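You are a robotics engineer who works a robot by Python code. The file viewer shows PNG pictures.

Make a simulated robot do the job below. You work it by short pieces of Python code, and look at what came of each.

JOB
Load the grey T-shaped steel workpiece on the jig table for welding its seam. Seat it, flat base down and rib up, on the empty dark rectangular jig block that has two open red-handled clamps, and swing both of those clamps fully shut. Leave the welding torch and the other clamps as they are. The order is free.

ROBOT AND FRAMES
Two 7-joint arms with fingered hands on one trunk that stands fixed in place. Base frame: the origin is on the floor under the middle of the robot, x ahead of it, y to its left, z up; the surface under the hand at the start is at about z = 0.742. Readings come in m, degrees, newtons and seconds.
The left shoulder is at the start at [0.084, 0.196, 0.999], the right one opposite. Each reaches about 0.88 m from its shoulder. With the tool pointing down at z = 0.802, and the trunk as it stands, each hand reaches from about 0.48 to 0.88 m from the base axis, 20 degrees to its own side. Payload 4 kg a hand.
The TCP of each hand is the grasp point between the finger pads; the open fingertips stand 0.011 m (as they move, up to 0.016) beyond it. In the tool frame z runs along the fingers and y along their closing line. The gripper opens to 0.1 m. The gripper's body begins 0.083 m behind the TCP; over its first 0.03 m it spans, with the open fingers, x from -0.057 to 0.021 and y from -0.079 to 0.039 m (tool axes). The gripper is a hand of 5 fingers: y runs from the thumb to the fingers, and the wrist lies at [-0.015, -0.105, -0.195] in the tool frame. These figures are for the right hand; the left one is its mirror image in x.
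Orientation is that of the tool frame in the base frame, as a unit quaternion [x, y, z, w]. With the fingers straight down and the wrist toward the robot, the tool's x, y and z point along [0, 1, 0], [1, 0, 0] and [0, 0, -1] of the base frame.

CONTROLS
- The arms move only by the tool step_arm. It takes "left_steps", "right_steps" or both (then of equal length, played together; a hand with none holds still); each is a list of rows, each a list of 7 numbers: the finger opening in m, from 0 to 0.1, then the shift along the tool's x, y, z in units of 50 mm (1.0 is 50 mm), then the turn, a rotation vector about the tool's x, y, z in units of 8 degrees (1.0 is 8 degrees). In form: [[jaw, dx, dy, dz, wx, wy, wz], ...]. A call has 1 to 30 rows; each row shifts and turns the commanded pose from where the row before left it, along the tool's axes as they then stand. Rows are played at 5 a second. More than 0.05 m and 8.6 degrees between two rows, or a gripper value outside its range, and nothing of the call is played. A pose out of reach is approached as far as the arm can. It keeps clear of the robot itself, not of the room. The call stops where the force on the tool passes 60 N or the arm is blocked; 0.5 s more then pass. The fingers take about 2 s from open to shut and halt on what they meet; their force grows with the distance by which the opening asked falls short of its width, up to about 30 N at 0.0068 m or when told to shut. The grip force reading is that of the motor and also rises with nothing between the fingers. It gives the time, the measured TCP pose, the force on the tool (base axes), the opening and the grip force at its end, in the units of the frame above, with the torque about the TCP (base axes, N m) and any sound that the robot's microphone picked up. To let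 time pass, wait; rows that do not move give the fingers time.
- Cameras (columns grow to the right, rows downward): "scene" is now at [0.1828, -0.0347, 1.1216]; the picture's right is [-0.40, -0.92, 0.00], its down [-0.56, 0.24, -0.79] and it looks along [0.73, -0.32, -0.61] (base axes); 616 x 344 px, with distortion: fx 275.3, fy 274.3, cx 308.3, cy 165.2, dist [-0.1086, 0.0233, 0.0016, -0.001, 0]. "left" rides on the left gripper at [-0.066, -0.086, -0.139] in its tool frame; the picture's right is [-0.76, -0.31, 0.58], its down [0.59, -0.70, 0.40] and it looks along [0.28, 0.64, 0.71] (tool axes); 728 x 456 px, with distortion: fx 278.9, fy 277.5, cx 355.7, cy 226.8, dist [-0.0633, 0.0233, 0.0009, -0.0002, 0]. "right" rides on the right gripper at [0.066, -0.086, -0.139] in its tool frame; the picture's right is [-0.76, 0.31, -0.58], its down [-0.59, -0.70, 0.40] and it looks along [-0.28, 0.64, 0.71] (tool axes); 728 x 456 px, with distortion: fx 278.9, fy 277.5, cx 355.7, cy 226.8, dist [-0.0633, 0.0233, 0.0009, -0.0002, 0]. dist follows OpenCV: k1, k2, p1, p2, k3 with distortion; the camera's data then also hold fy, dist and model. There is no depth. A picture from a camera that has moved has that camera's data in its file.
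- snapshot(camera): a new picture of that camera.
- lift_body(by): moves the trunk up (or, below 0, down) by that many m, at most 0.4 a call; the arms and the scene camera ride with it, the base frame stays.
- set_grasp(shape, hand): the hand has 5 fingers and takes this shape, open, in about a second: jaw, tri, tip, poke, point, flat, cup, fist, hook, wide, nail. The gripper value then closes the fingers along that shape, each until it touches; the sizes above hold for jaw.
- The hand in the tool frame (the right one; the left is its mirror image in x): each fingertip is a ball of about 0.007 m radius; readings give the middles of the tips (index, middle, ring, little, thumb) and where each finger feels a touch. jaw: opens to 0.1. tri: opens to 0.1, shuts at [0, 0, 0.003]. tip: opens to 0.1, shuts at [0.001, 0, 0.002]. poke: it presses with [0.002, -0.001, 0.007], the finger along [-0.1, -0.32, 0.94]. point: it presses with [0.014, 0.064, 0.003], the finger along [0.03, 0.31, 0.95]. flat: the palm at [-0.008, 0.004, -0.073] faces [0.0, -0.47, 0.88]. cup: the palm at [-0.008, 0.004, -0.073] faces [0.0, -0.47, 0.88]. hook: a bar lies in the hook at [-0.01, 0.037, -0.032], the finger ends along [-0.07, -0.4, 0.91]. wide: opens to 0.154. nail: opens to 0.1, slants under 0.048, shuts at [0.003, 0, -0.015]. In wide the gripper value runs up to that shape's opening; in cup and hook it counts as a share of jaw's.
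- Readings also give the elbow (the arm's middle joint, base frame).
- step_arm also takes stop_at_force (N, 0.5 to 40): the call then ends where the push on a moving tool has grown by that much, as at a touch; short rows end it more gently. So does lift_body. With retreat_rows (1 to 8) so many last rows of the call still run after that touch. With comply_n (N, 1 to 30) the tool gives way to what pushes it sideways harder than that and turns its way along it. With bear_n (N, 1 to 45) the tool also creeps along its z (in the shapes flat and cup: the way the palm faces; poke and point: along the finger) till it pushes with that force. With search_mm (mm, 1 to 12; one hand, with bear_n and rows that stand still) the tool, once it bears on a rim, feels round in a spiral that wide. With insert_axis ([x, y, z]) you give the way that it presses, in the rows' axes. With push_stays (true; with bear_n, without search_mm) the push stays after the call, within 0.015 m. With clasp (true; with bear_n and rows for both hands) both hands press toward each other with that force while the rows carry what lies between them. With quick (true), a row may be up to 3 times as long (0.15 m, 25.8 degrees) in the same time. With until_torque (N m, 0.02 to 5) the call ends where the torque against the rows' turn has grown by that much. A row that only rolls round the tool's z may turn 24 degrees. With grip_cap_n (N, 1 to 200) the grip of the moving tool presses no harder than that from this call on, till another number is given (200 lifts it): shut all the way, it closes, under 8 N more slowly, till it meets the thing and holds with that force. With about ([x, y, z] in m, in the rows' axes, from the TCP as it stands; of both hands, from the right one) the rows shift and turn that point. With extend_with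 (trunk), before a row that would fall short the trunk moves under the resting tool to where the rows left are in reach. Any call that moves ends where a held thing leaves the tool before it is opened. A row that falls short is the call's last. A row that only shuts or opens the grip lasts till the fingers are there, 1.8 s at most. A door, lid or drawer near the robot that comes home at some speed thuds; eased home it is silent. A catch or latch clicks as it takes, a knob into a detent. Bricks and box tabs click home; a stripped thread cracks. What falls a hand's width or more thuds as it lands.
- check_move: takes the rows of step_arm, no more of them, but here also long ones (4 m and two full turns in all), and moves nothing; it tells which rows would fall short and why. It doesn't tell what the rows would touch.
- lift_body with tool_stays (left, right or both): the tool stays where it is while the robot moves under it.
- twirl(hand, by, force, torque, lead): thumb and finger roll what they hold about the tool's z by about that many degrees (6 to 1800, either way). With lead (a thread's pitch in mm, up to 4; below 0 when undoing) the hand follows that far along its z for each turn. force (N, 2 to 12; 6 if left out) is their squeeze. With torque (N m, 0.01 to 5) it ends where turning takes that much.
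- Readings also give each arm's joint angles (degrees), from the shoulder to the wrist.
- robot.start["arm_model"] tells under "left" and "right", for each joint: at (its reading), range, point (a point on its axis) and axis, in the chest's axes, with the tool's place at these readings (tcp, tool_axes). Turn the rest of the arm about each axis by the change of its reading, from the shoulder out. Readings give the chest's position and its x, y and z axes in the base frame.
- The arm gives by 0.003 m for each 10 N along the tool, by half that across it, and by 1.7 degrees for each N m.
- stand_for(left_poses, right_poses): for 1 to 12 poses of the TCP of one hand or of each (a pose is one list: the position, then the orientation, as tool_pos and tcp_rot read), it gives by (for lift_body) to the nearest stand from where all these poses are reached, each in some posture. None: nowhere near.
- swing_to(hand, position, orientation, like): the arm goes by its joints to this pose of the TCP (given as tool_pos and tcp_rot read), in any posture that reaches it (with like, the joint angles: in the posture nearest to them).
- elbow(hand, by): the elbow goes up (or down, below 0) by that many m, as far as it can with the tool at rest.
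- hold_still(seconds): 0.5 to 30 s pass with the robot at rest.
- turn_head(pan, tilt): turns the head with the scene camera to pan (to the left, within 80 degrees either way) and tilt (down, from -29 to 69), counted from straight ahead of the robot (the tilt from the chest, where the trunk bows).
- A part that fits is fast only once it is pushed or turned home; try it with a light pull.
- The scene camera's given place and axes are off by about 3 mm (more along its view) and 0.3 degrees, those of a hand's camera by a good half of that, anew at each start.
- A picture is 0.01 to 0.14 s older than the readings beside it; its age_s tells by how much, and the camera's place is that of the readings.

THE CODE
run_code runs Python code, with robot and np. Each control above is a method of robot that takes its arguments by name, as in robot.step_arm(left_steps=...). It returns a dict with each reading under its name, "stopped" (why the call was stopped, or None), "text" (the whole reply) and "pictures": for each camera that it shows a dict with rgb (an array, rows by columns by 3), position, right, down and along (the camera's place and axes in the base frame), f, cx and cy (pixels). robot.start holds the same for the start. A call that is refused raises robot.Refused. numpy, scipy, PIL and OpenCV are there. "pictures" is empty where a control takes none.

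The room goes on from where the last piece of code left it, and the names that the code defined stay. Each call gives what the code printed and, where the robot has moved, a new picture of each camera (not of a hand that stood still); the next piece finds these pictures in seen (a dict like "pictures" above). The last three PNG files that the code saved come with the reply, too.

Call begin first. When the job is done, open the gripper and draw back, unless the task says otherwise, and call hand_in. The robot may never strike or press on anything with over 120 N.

Request:
begin()

```text
The code runs in /workdir/runs/start0.
time_s: 0.0
left_tool_pos: [0.6028, -0.0004, 1.0035]
left_tcp_rot: [0.706, 0.708, -0.001, 0.0]
left_wrist_force: [0.5, 0.0, -0.2]
left_wrist_torque: [0.02, 0.04, 0.0]
left_grip_width: 0.1
left_grasp_force: 0.1
left_shape: jaw
left_fingertips: [[-0.006, 0.0554, 0.0003], [0.0111, 0.0568, 0.0036], [0.0277, 0.058, -0.0005], [0.0428, 0.0544, -0.0206], [0.0003, -0.0583, 0.0037]]
left_joint angles: [99.1, 13.1, -50.1, 94.5, 48.5, -115.2, 57.4]
left_elbow: [0.4249, 0.2516, 0.9987]
right_tool_pos: [0.4509, -0.4323, 1.0319]
right_tcp_rot: [0.707, 0.707, 0.001, 0.0]
right_wrist_force: [0.0, -0.4, 1.1]
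right_wrist_torque: [0.0, 0.0, 0.01]
right_grip_width: 0.0999
right_grasp_force: 0.1
right_shape: jaw
right_fingertips: [[0.0063, 0.055, 0.0002], [-0.0107, 0.057, 0.0045], [-0.0277, 0.057, 0.0002], [-0.0437, 0.0531, -0.0207], [-0.0002, -0.0579, 0.0031]]
right_joint angles: [40.0, 112.8, -3.8, 110.2, 107.4, -70.1, 18.2]
right_elbow: [0.0512, -0.5138, 1.129]
trunk travel left (down, up): [-0.2, 0.547]
chest position: [0.0663, 0.0002, 1.0033]
chest axes: [[0.9765, 0.0003, -0.2154], [-0.0003, 1.0, 0.0001], [0.2154, -0.0001, 0.9765]]
head pan, tilt: [-23.5, 37.4]
at 0 s; pictures: scene, right, left
```

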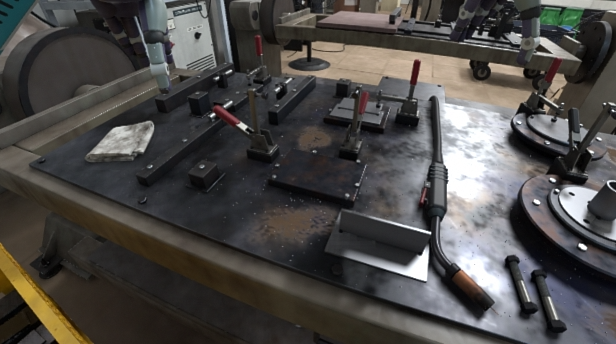

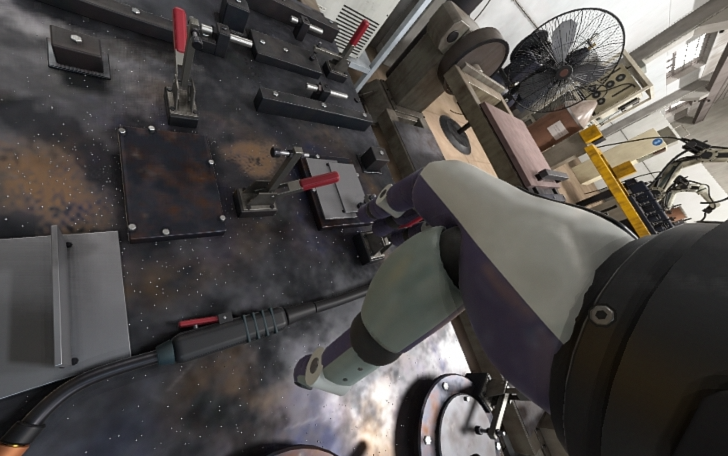

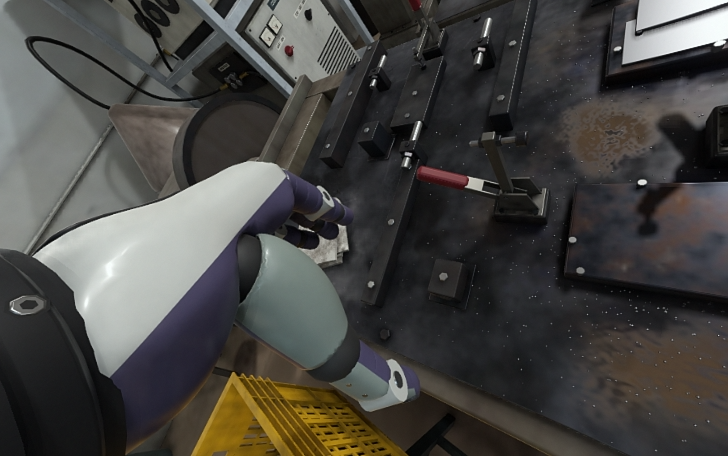

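```python
import cv2, numpy as np
from PIL import Image
from scipy.spatial.transform import Rotation as R
S=robot.start
print(S.keys())
P=S['pictures']
for k,v in P.items():
    print(k,{a:(b if a!='rgb' else b.shape) for a,b in v.items()})
def crop(p,box,scale,name):
    im=Image.fromarray(p['rgb']).crop(box)
    im=im.resize((int(im.width*scale),int(im.height*scale)),Image.LANCZOS)
    im.save(name)
crop(P['scene'],(200,60,480,300),4,'a.png')
crop(P['right'],(0,0,400,400),3,'b.png')
crop(P['left'],(380,80,728,340),3.5,'c.png')
print(S['arm_model'])
```

```text
dict_keys(['stopped', 'text', 'time_s', 'left_tool_pos', 'left_tcp_rot', 'left_wrist_force', 'left_wrist_torque', 'left_grip_width', 'left_grasp_force', 'left_shape', 'left_fingertips', 'left_joint angles', 'left_elbow', 'right_tool_pos', 'right_tcp_rot', 'right_wrist_force', 'right_wrist_torque', 'right_grip_width', 'right_grasp_force', 'right_shape', 'right_fingertips', 'right_joint angles', 'right_elbow', 'trunk travel left (down, up)', 'chest position', 'chest axes', 'head pan, tilt', 'pictures', 'arm_model'])
scene {'position': array([ 0.1828, -0.0347,  1.1216]), 'right': array([-0.399 , -0.9169,  0.    ]), 'down': array([-0.5571,  0.2424, -0.7943]), 'along': array([ 0.7283, -0.317 , -0.6075]), 'f': 275.3, 'cx': 308.3, 'cy': 165.2, 'fy': 274.3, 'dist': array([-0.1086,  0.0233,  0.0016, -0.001 ,  0.    ]), 'model': 'radial', 'age_s': 0.124, 'rgb': (344, 616, 3)}
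right {'position': array([ 0.3671, -0.3653,  1.1712]), 'right': array([ 0.3069, -0.757 ,  0.5769]), 'down': array([-0.7034, -0.5887, -0.3982]), 'along': array([ 0.6411, -0.2836, -0.7131]), 'f': 278.9, 'cx': 355.7, 'cy': 226.8, 'fy': 277.5, 'dist': array([-0.0633,  0.0233,  0.0009, -0.0002,  0.    ]), 'model': 'radial', 'age_s': 0.11, 'rgb': (456, 728, 3)}
left {'position': array([ 0.516 , -0.0668,  1.1414]), 'right': array([-0.3058, -0.758 , -0.5761]), 'down': array([-0.7047,  0.5871, -0.3984]), 'along': array([ 0.6402,  0.2842, -0.7137]), 'f': 278.9, 'cx': 355.7, 'cy': 226.8, 'fy': 277.5, 'dist': array([-0.0633,  0.0233,  0.0009, -0.0002,  0.    ]), 'model': 'radial', 'age_s': 0.126, 'rgb': (456, 728, 3)}
{'left': {'at': [99.08, 13.05, -50.12, 94.48, 48.53, -115.17, 57.44], 'range': [[-66.0, 170.0], [-23.0, 147.0], [-147.0, 147.0], [2.0, 144.0], [-164.0, 164.0], [-115.0, 115.0], [-172.0, 172.0]], 'point': [[0.0195, 0.1254, 0.0002], [0.0195, 0.1963, 0.0002], [0.1186, 0.2196, 0.0161], [0.3518, 0.2511, 0.0732], [0.3805, 0.1789, 0.145], [0.3793, 0.0145, 0.2843], [0.4211, 0.0146, 0.2485]], 'axis': [[0.0, -1.0, 0.0001], [-0.1582, 0.0001, 0.9874], [-0.9619, -0.2259, -0.1541], [0.2644, -0.6248, -0.7347], [0.0056, 0.7628, -0.6466], [-0.5475, -0.5388, -0.6403], [-0.7598, -0.0007, 0.6502]], 'slides': [False, False, False, False, False, False, False], 'tcp': [0.5241, -0.0003, 0.1166], 'tool_axes': [[-0.001, 1.0, -0.0001], [0.9765, 0.001, 0.2155], [0.2155, 0.0001, -0.9765]]}, 'right': {'at': [40.01, 112.79, -3.76, 110.16, 107.45, -70.09, 18.24], 'range': [[-66.0, 170.0], [-23.0, 147.0], [-147.0, 147.0], [2.0, 144.0], [-164.0, 164.0], [-115.0, 115.0], [-172.0, 172.0]], 'point': [[0.0195, -0.1251, 0.0002], [0.0195, -0.196, 0.0003], [-0.0062, -0.291, 0.0308], [-0.0416, -0.5132, 0.1202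], [0.0448, -0.51, 0.1812], [0.2257, -0.4467, 0.2797], [0.2675, -0.4467, 0.2439]], 'axis': [[0.0, -1.0, 0.0001], [-0.7656, -0.0001, -0.6433], [-0.2492, -0.9219, 0.2967], [-0.5416, 0.3866, 0.7465], [0.8396, 0.2939, 0.4569], [0.2031, -0.9499, 0.2377], [0.7597, -0.0003, -0.6503]], 'slides': [False, False, False, False, False, False, False], 'tcp': [0.3704, -0.4317, 0.1119], 'tool_axes': [[0.0005, 1.0, 0.0001], [0.9765, -0.0005, 0.2153], [0.2153, 0.0, -0.9765]]}}
at 0 s; pictures: a.png, b.png, c.png
```

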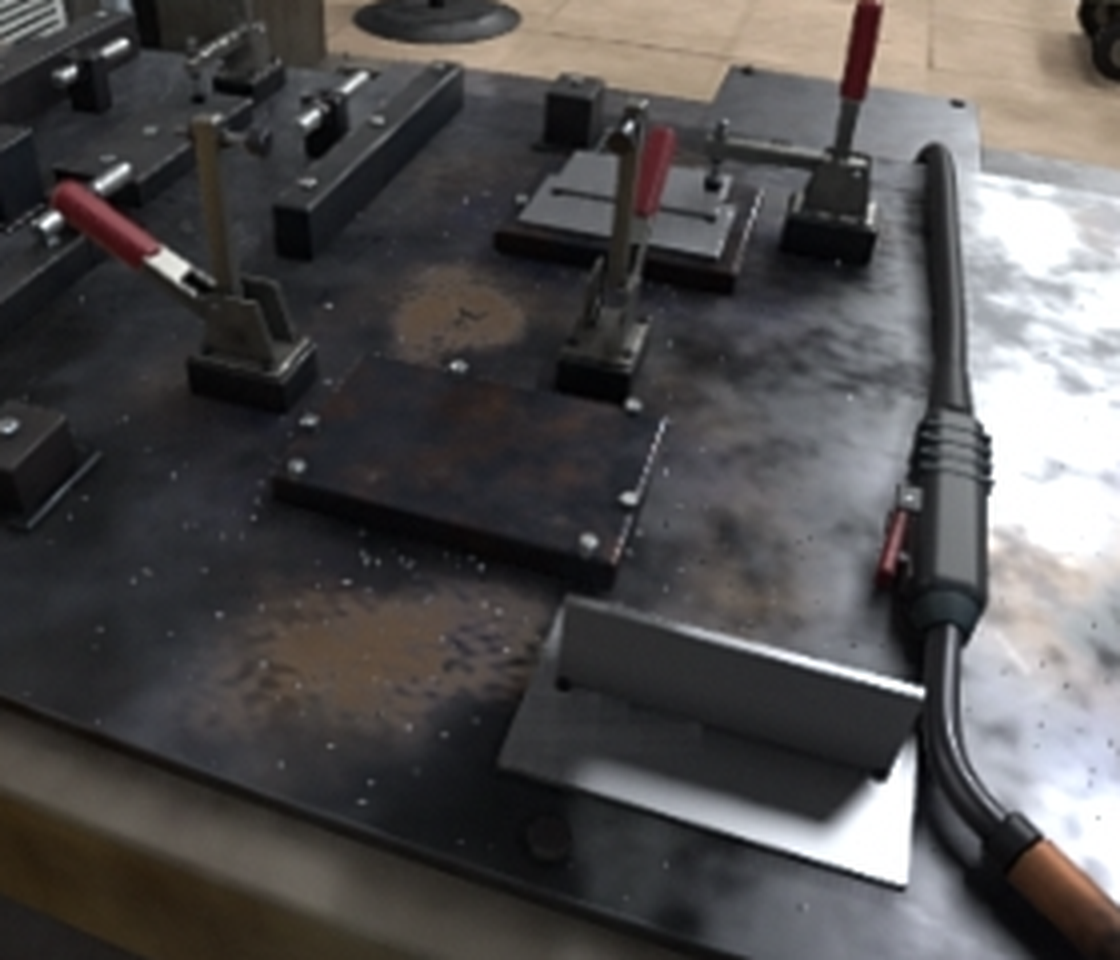

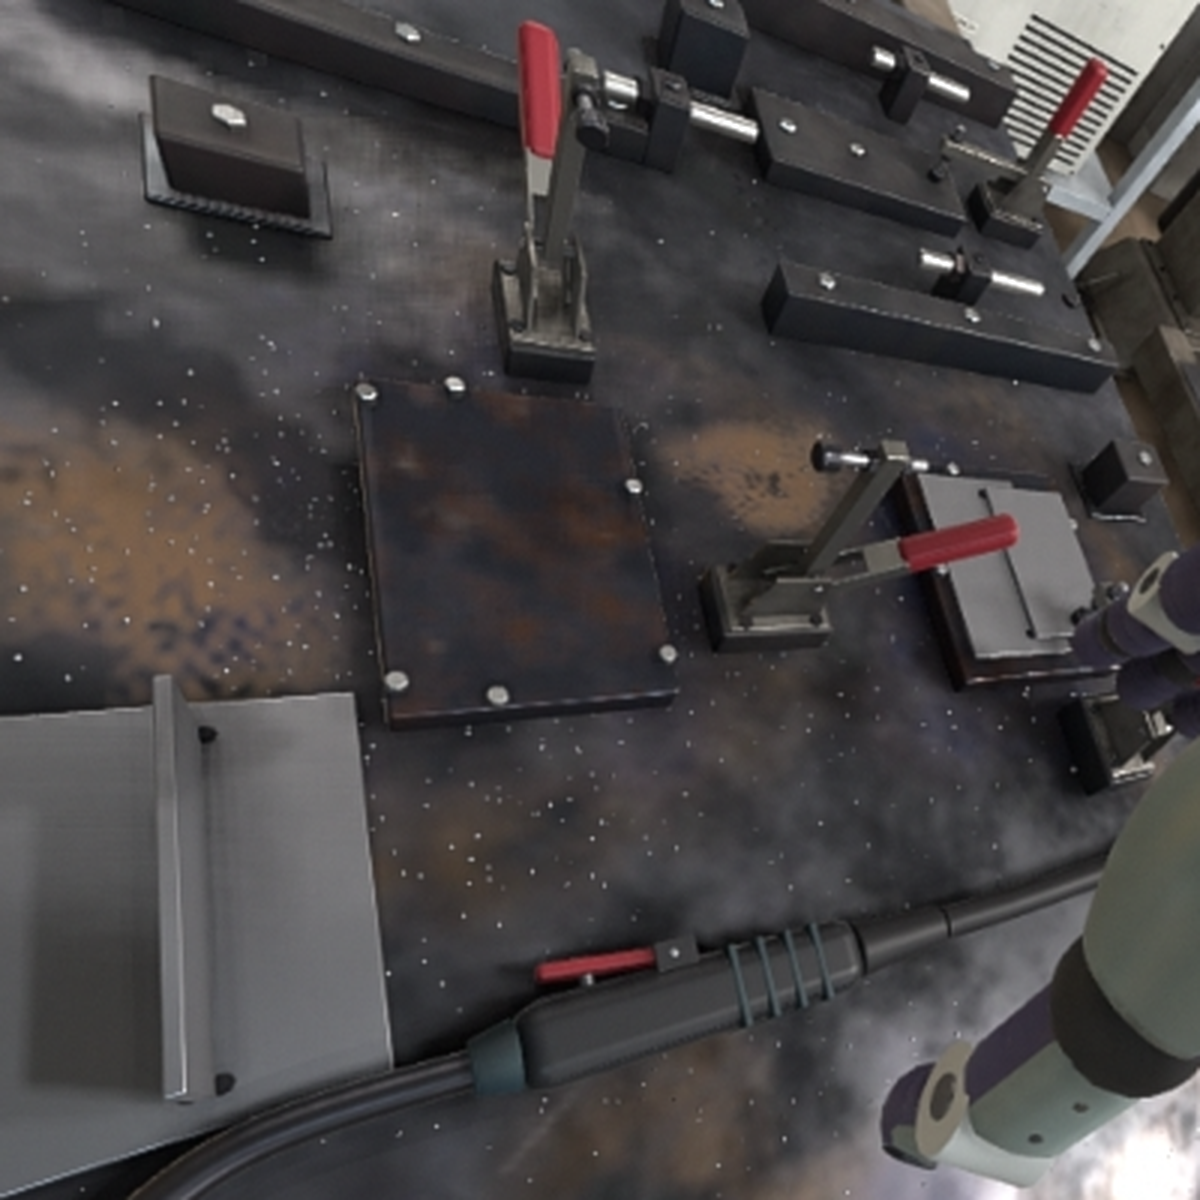

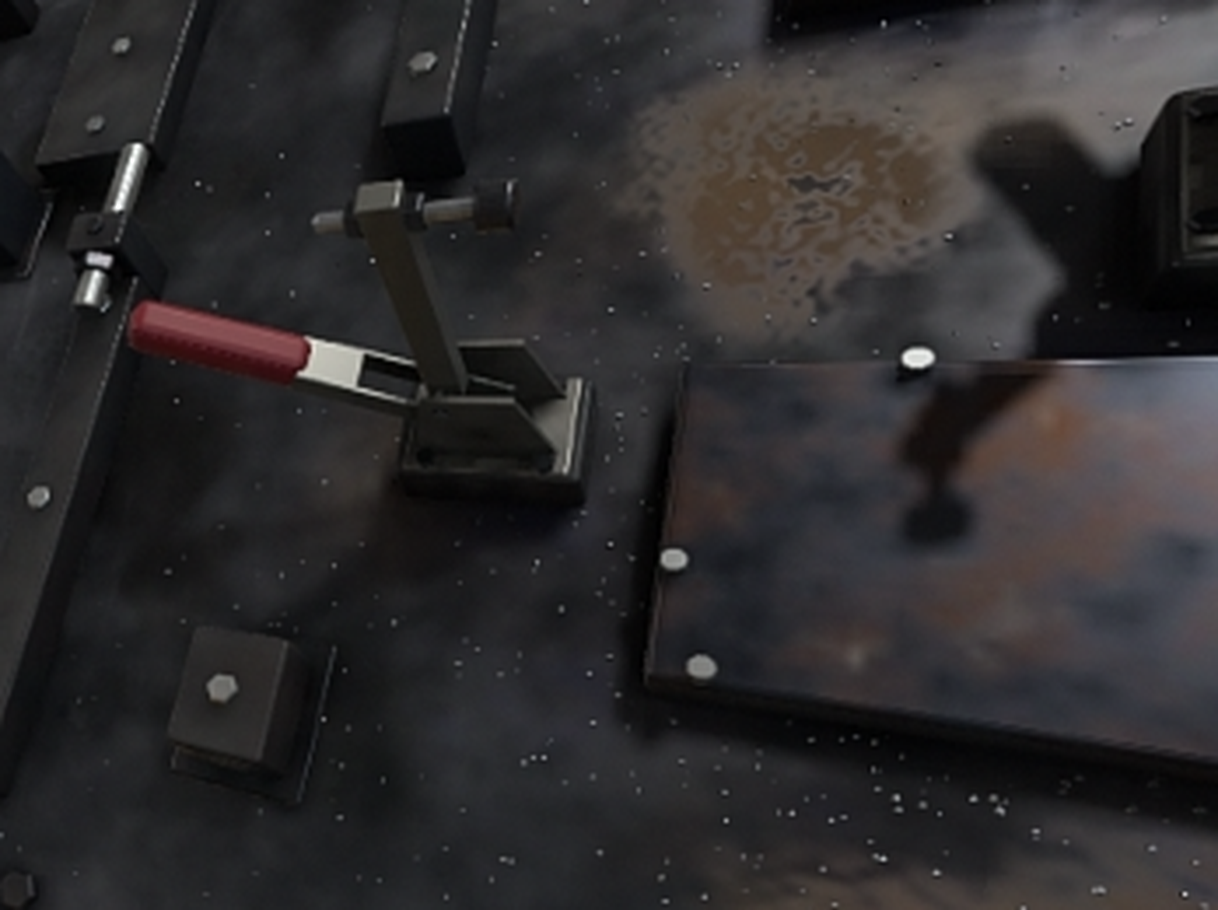

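```python
def Kof(p): return np.array([[p['f'],0,p['cx']],[0,p.get('fy',p['f']),p['cy']],[0,0,1.]])
def Rof(p):
    M=np.array([p['right'],p['down'],p['along']],float).T
    u,s,vt=np.linalg.svd(M); return u@vt
def ray(p,uv):
    x=cv2.undistortPointsIter(np.array([[uv]],float),Kof(p),np.array(p['dist'],float),None,None,(cv2.TERM_CRITERIA_COUNT|cv2.TERM_CRITERIA_EPS,100,1e-9))[0,0]
    d=Rof(p)@np.array([x[0],x[1],1.]); return np.array(p['position'],float),d/np.linalg.norm(d)
def onz(p,uv,z):
    o,d=ray(p,uv); return o+d*(z-o[2])/d[2]
def proj(p,X):
    X=np.atleast_2d(np.array(X,float)); Xc=(X-p['position'])@Rof(p)
    uv,_=cv2.projectPoints(Xc,np.zeros(3),np.zeros(3),Kof(p),np.array(p['dist'],float)); return uv[:,0]
def tri(obs):
    A=np.zeros((3,3));b=np.zeros(3)
    for p,uv in obs:
        o,d=ray(p,uv);M=np.eye(3)-np.outer(d,d);A+=M;b+=M@o
    X=np.linalg.solve(A,b)
    return X,[np.round(proj(p,X)[0]-uv,1) for p,uv in obs]
np.set_printoptions(precision=4,suppress=True,linewidth=160)
P0=P
sc=lambda x,y:(P0['scene'],np.array([200+x/4-.5,60+y/4-.5]))
rc=lambda x,y:(P0['right'],np.array([x/3-.5,y/3-.5]))
lc=lambda x,y:(P0['left'],np.array([380+x/3.5-.5,80+y/3.5-.5]))
pts={'pin FL':[sc(297,465),rc(366,392),lc(702,666)],
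'pin L':[sc(309,420),rc(455,384),lc(673,559)],
'pin BL':[sc(458,365),rc(633,486),lc(918,357)],
'pin BR':[sc(634,404),rc(668,653)],
'pin R':[sc(628,497),rc(498,693)],
'pin FR':[sc(588,540),rc(396,680)],
'rib L top':[sc(567,600),rc(162,678)],
'rib R top':[sc(922,692),rc(175,1095)],
'tack L':[sc(565,683),rc(207,735)],
'handleA tip':[sc(62,192),rc(538,28),lc(138,324)],
'handleA root':[sc(150,255),rc(541,152),lc(302,360)],
'armA top':[sc(205,120),rc(581,62),lc(380,195)],
'padA':[sc(260,143),rc(592,127),lc(505,203)],
'handleB tip':[sc(664,132),rc(1013,528)],
'handleB root':[sc(645,210),rc(905,555)],
'armB top':[sc(635,110),rc(895,448)],
'padB':[sc(622,140),rc(822,457)],
'blk FL top':[sc(274,480),rc(352,383),lc(647,680)],
'blk FR top':[sc(614,565),rc(390,718)],
'blk BR top':[sc(668,418),rc(677,690)],
'blk BL top':[sc(365,357),rc(617,402),lc(686,364)],
}
for k,o in pts.items(): print(k,*tri(o))
```

```text
pin FL [ 0.6    -0.1423  0.7692] [array([0.8, 0.1]), array([-2.7,  0.2]), array([-1.8, -2.5])]
pin L [ 0.6327 -0.1596  0.7692] [array([0.8, 0.2]), array([-2.3,  0.1]), array([-1.7, -2.4])]
pin BL [ 0.6454 -0.2517  0.7715] [array([0.7, 0.2]), array([-1.4,  0.1]), array([-1.7, -1.7])]
pin BR [ 0.5779 -0.323   0.7702] [array([-0.3, -0.3]), array([-0.1,  0.7])]
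pin R [ 0.5154 -0.2807  0.7688] [array([-0.6, -0.5]), array([-0.2,  1.1])]
pin FR [ 0.4976 -0.2485  0.7675] [array([-0.5, -0.4]), array([-0.2,  1. ])]
rib L top [ 0.4479 -0.207   0.7935] [array([-1. , -0.8]), array([-0.4,  1.9])]
rib R top [ 0.3494 -0.3052  0.7956] [array([-1.7, -0.9]), array([-1.2,  3.5])]
tack L [ 0.4491 -0.2107  0.7384] [array([-1.3, -1. ]), array([-0.5,  2.4])]
handleA tip [ 0.792  -0.0691  0.8487] [array([0.9, 0.9]), array([-1.8, -0.7]), array([-1.3, -2. ])]
handleA root [ 0.7503 -0.1079  0.8202] [array([1.2, 0.6]), array([-1.5, -0.5]), array([-1.6, -1.3])]
armA top [ 0.7169 -0.1424  0.9077] [array([1.3, 0.5]), array([-1.1, -0.8]), array([-2.1, -0.5])]
padA [ 0.6956 -0.1644  0.8997] [array([1.3, 0.4]), array([-1.9, -0.3]), array([-2.5, -1.7])]
handleB tip [ 0.7176 -0.4228  0.8557] [array([0.2, 0.2]), array([ 0.1, -0.4])]
handleB root [ 0.6756 -0.3853  0.8286] [array([0.1, 0.1]), array([ 0. , -0.1])]
armB top [ 0.649  -0.3509  0.9074] [array([-0.5, -0.6]), array([-0.3,  1.2])]
padB [ 0.6245 -0.3297  0.902 ] [array([0., 0.]), array([ 0., -0.])]
blk FL top [ 0.6064 -0.13    0.7583] [array([0.2, 0.1]), array([-2.2,  0.3]), array([-0.7, -2.3])]
blk FR top [ 0.4854 -0.256   0.7594] [array([-0.6, -0.5]), array([-0.2,  1.2])]
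blk BR top [ 0.5662 -0.3375  0.7648] [array([-0.5, -0.4]), array([-0.1,  1. ])]
blk BL top [ 0.6892 -0.2115  0.7628] [array([ 0.4, -0.6]), array([-1.4,  1.2]), array([-1.9, -0.9])]
at 0 s; pictures: none, as the robot has not moved
```

```python
state=dict(S)
def upd(r):
    for k,v in r.items():
        if k not in('pictures',): state[k]=v
    return r
def pose(h): return np.array(state[h+'_tool_pos'],float),R.from_quat(state[h+'_tcp_rot'])
def Rdown(yaw,pitch=0,roll=0):
    # yaw: heading of tool y (deg); pitch>0: fingers tilt forward (toward heading); roll about the heading
    R0=R.from_matrix(np.array([[0,1,0],[1,0,0],[0,0,-1.]]).T)
    return R.from_euler('z',yaw,degrees=True)*R.from_euler('x',roll,degrees=True)*R.from_euler('y',-pitch,degrees=True)*R0
def rows_between(p0,r0,p1,r1,jaw,step=0.03,astep=6,n=None):
    p1=np.array(p1,float)
    rv=(r0.inv()*r1).as_rotvec()
    if n is None: n=max(1,int(np.ceil(max(np.linalg.norm(p1-p0)/step,np.degrees(np.linalg.norm(rv))/astep))))
    rows=[];r=r0
    for i in range(n):
        d=r.inv().apply((p1-p0)/n)
        rows.append([float(jaw),*map(float,d/0.05),*map(float,np.degrees(rv/n)/8)])
        r=r*R.from_rotvec(rv/n)
    return rows
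def path_rows(h,wps,jaw,**k):
    p,r=pose(h);rows=[]
    for q,s in wps:
        rows+=rows_between(p,r,q,s,jaw,**k);p,r=np.array(q,float),s
    return rows
def brief(h):
    p,r=pose(h)
    print(h,'t',state['time_s'],'pos',p,'z',r.apply([0,0,1]),'y',r.apply([0,1,0]),'F',state[h+'_wrist_force'],'T',state[h+'_wrist_torque'],'w',state[h+'_grip_width'],'gf',state[h+'_grasp_force'],'stop',state['stopped'])
    print('   joints',state[h+'_joint angles'],'elbow',state[h+'_elbow'])
jawv={'left':0.1,'right':0.1}
def go(h,p,r=None,jaw=None,step=0.03,astep=6,n=None,**kw):
    if r is None: r=pose(h)[1]
    if jaw is None: jaw=jawv[h]
    jawv[h]=jaw
    rows=path_rows(h,[(p,r)],jaw,step=step,astep=astep,n=n)
    for i in range(0,len(rows),30):
        res=upd(robot.step_arm(**{h+'_steps':rows[i:i+30]},**kw))
        if res['stopped']: break
    brief(h); return res
def chk(h,wps,jaw=None):
    rows=path_rows(h,wps,jawv[h] if jaw is None else jaw,step=0.05,astep=8)
    if len(rows)>30: rows=path_rows(h,wps,jawv[h] if jaw is None else jaw,step=0.15,astep=20)
    r=robot.check_move(**{h+'_steps':rows}); print(len(rows),r['text']); return r
def PQ(p,r): return [*map(float,p),*map(float,r.as_quat())]
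for h in('left','right'):
    ps=[PQ([0.40,-0.256,0.775],Rdown(-45)),PQ([0.40,-0.256,0.86],Rdown(-45)),PQ([0.586,-0.234,0.86],Rdown(-45)),PQ([0.586,-0.234,0.795],Rdown(-45))]
    print(h,robot.stand_for(**{h+'_poses':ps})['text'])
chk('right',[([0.40,-0.256,0.95],Rdown(-45)),([0.40,-0.256,0.775],Rdown(-45)),([0.40,-0.256,0.86],Rdown(-45)),([0.586,-0.234,0.86],Rdown(-45))])
chk('left',[([0.40,-0.256,0.95],Rdown(-45)),([0.40,-0.256,0.775],Rdown(-45)),([0.40,-0.256,0.86],Rdown(-45)),([0.586,-0.234,0.86],Rdown(-45))])
```

```text
left by: -0.1
right by: 0.1
16 right hand would fall short: row 7, 8, 9, 10 (row 7: joint 4 at its end (1 is at the shoulder); short by 0.023 m and 0.0 degrees; another posture of the arm reaches the last pose; with extend_with the robot looks for a place from which the rows are in reach)
right fingertips at the last pose, as now bent (base frame): [[0.629, -0.268, 0.86], [0.618, -0.282, 0.856], [0.606, -0.294, 0.86], [0.593, -0.302, 0.881], [0.545, -0.193, 0.857]]
17 every row is in reach
left fingertips at the last pose, as now bent (base frame): [[0.62, -0.277, 0.86], [0.633, -0.266, 0.856], [0.646, -0.255, 0.86], [0.653, -0.242, 0.881], [0.544, -0.193, 0.857]]
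at 0 s; pictures: scene
```

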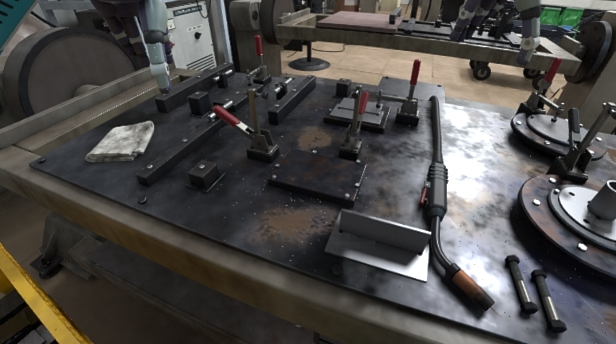

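```python
views=[]
def keep(p,cam,tag):
    d=dict(p);d['cam']=cam;d['tag']=tag;views.append(d);return d
for k in P0: keep(P0[k],k,'start')
def snap(cam,tag=''):
    r=robot.snapshot(camera=cam)
    d=keep(r['pictures'][cam],cam,tag); print('view',len(views)-1,cam,tag,d['position']); return d
chk('right',[([0.45,-0.36,0.95],Rdown(-45))])
go('right',[0.45,-0.36,0.95],Rdown(-45))
v=snap('right','r1')
crop(v,(0,0,460,456),2.6,'a.png')
```

```text
6 every row is in reach
right fingertips at the last pose, as now bent (base frame): [[0.493, -0.394, 0.95], [0.482, -0.408, 0.946], [0.47, -0.42, 0.95], [0.457, -0.427, 0.971], [0.409, -0.319, 0.947]]
right t 2.2 pos [ 0.4526 -0.3604  0.9517] z [-0.0066 -0.0049 -1.    ] y [ 0.7075 -0.7068 -0.0012] F [0.1, -0.9, 0.6] T [-0.03, 0.0, 0.0] w 0.0999 gf 0.0 stop None
   joints [15.5, 132.5, 6.2, 129.9, 90.3, -68.5, 93.3] elbow [0.1022, -0.4462, 1.2346]
view 3 right r1 [ 0.4396 -0.2521  1.0905]
at 2 s; pictures: scene, right, a.png
```

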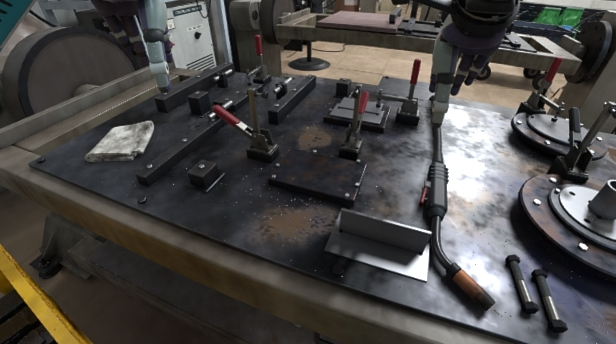

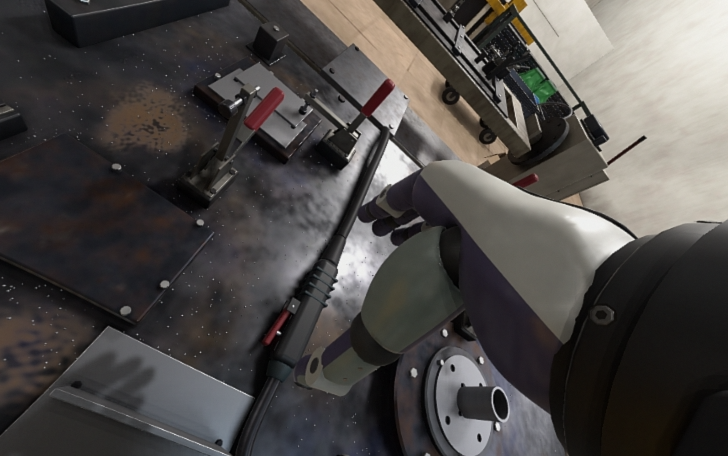

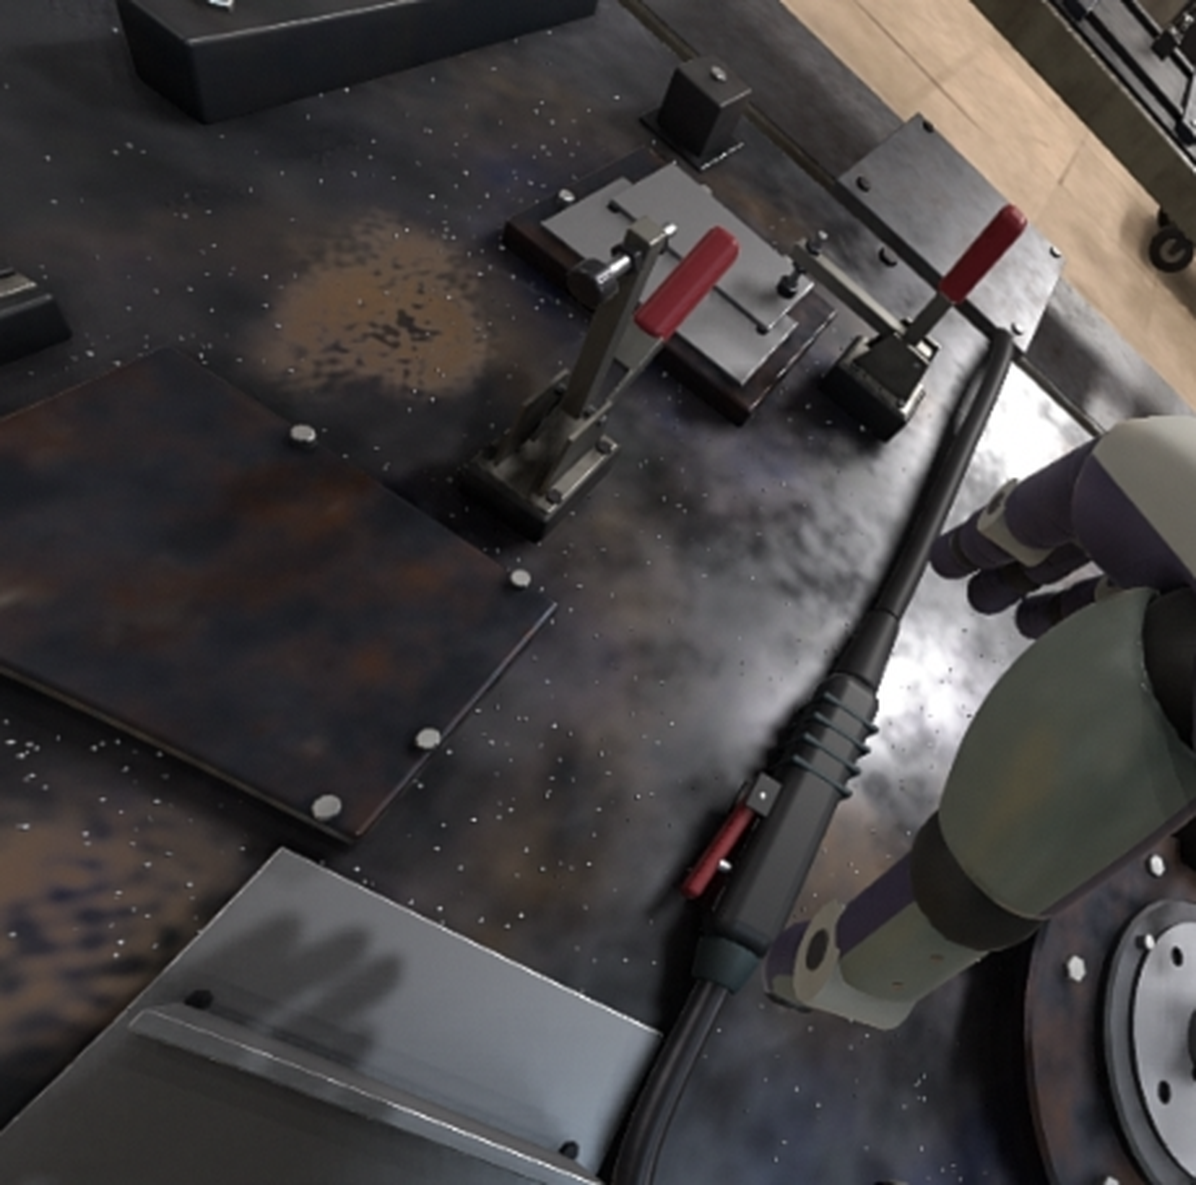

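```python
c=chk('right',[([0.42,-0.40,0.93],Rdown(10))])
if 'every row' in c['text']:
    go('right',[0.42,-0.40,0.93],Rdown(10))
    v=snap('right','r2')
    crop(v,(0,0,460,456),2.6,'a.png')
```

```text
7 every row is in reach
right fingertips at the last pose, as now bent (base frame): [[0.47, -0.384, 0.929], [0.475, -0.4, 0.925], [0.478, -0.417, 0.929], [0.477, -0.433, 0.95], [0.36, -0.409, 0.925]]
right t 5.4 pos [ 0.4193 -0.3989  0.9276] z [ 0.0049  0.0089 -0.9999] y [0.9849 0.1732 0.0064] F [0.3, 0.5, 0.2] T [0.01, 0.0, 0.02] w 0.0999 gf 0.0 stop None
   joints [57.2, 115.6, -33.6, 126.1, 105.6, -53.6, 12.2] elbow [0.008, -0.5148, 1.1116]
view 4 right r2 [ 0.3233 -0.3484  1.0684]
at 5 s; pictures: scene, right, a.png
```

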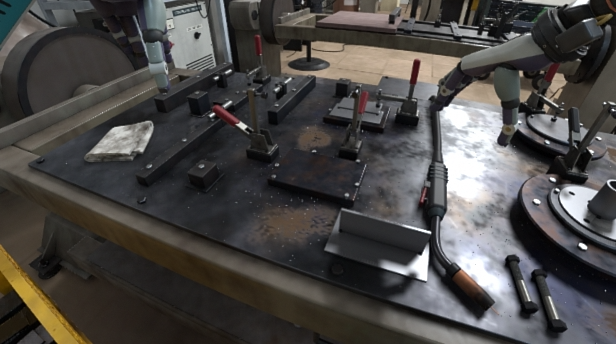

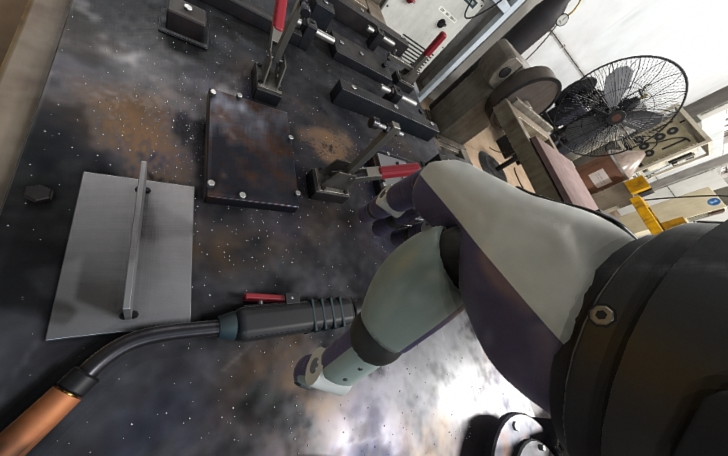

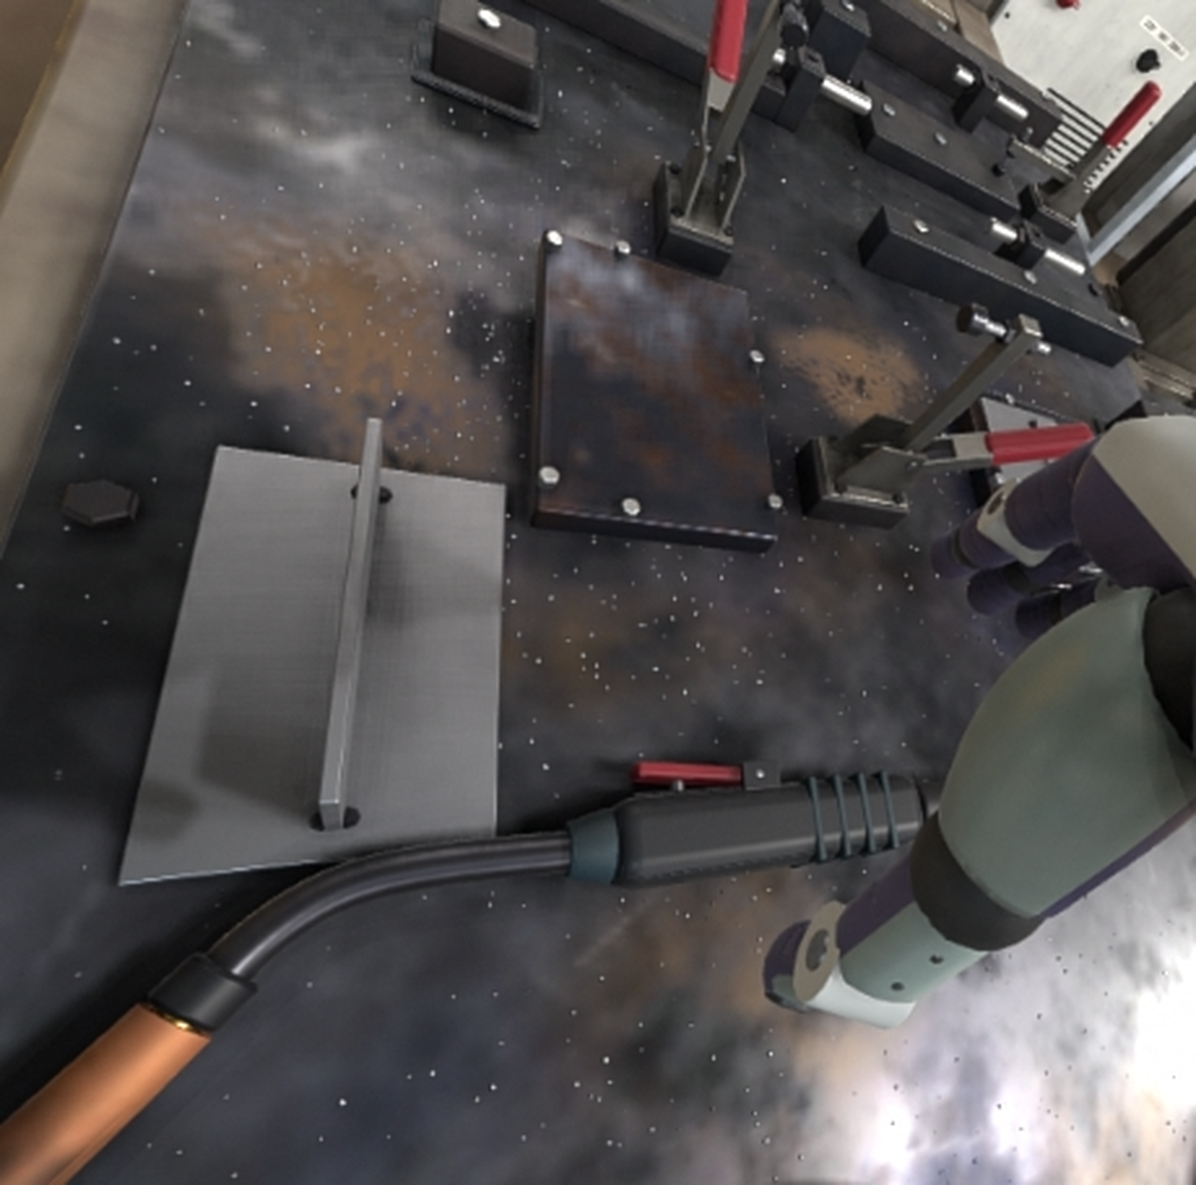

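```python
go('right',[0.45,-0.50,1.03],Rdown(-10))
c=chk('left',[([0.47,-0.17,0.95],Rdown(-45))])
if 'every row' in c['text']:
    go('left',[0.47,-0.17,0.95],Rdown(-45))
    v=snap('left','l1')
    crop(v,(268,0,728,456),2.6,'a.png')
```

```text
right t 7.5 pos [ 0.4469 -0.5005  1.0329] z [-0.002  -0.0069 -1.    ] y [ 0.9849 -0.1733 -0.0008] F [0.5, 0.3, -0.1] T [0.02, 0.0, -0.01] w 0.0999 gf 0.0 stop None
   joints [42.7, 117.1, -12.4, 103.6, 106.9, -67.7, 17.5] elbow [0.0311, -0.5035, 1.1462]
6 every row is in reach
left fingertips at the last pose, as now bent (base frame): [[0.503, -0.213, 0.95], [0.517, -0.202, 0.946], [0.53, -0.191, 0.95], [0.537, -0.178, 0.971], [0.428, -0.128, 0.947]]
left t 9.7 pos [ 0.468  -0.1683  0.9471] z [ 0.  0. -1.] y [ 0.7043 -0.7099  0.    ] F [1.7, 0.0, -0.2] T [-0.04, -0.01, 0.0] w 0.1 gf 0.0 stop None
   joints [103.1, 6.7, -66.3, 105.6, 67.9, -89.4, 49.5] elbow [0.4253, 0.2098, 1.0182]
view 5 left l1 [ 0.3608 -0.1544  1.0867]
at 10 s; pictures: scene, right, left, a.png
```

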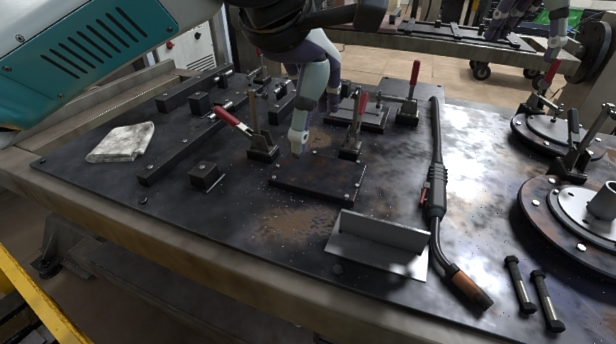

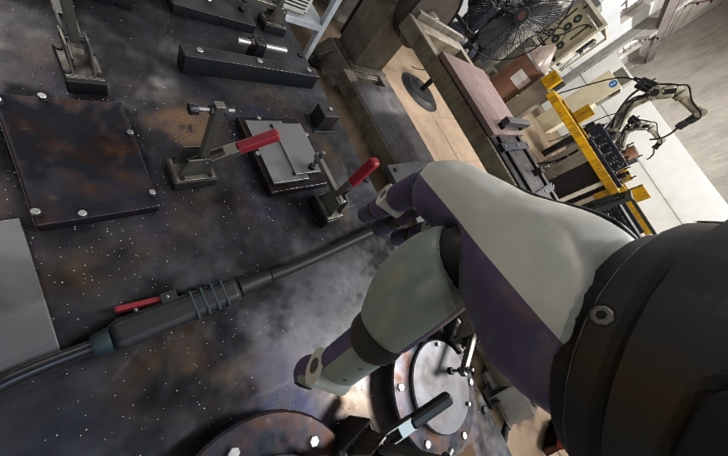

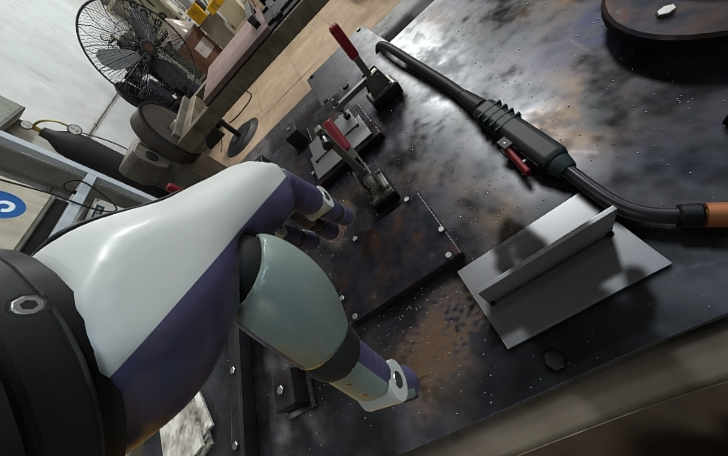

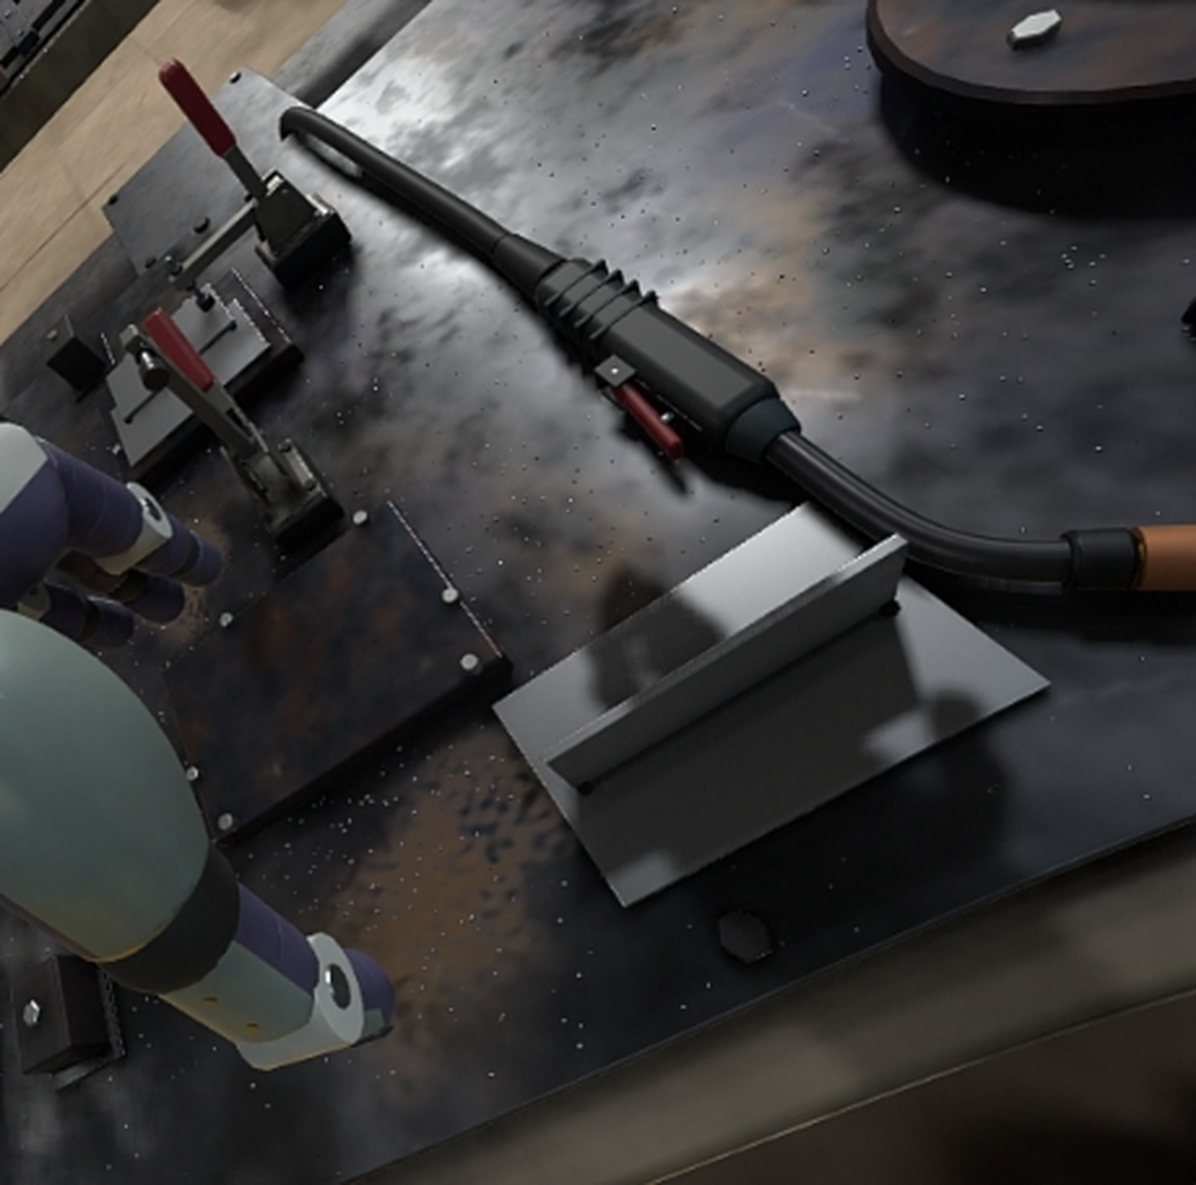

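```python
keep(seen['right'],'right','r3'); print(len(views)-1)
go('left',[0.56,-0.08,0.92],Rdown(-45))
v=snap('left','l2')
crop(v,(268,0,728,456),2.6,'a.png')
go('left',[0.55,-0.16,0.94],Rdown(-5))
v=snap('left','l3')
crop(v,(268,0,728,456),2.6,'b.png')
crop(views[6],(0,0,400,400),3,'c.png')
```

```text
6
left t 11.2 pos [ 0.5604 -0.0818  0.9225] z [-0.0037 -0.0015 -1.    ] y [ 0.7061 -0.7081 -0.0015] F [0.8, -0.3, 1.0] T [0.0, -0.02, -0.03] w 0.1 gf 0.1 stop None
   joints [97.5, 19.2, -64.2, 100.1, 69.5, -83.1, 31.5] elbow [0.4186, 0.2838, 0.9861]
view 7 left l2 [ 0.454  -0.0676  1.0621]
left t 13.1 pos [ 0.5506 -0.1599  0.941 ] z [ 0.0014 -0.0015 -1.    ] y [ 0.9967 -0.0805  0.0015] F [0.1, -0.2, -0.3] T [-0.04, 0.01, 0.01] w 0.1 gf 0.0 stop None
   joints [111.9, 1.0, -77.3, 90.1, 62.1, -98.0, 79.6] elbow [0.4225, 0.173, 1.0605]
view 8 left l3 [ 0.4608 -0.219   1.08  ]
at 13 s; pictures: scene, left, a.png, b.png, c.png
```

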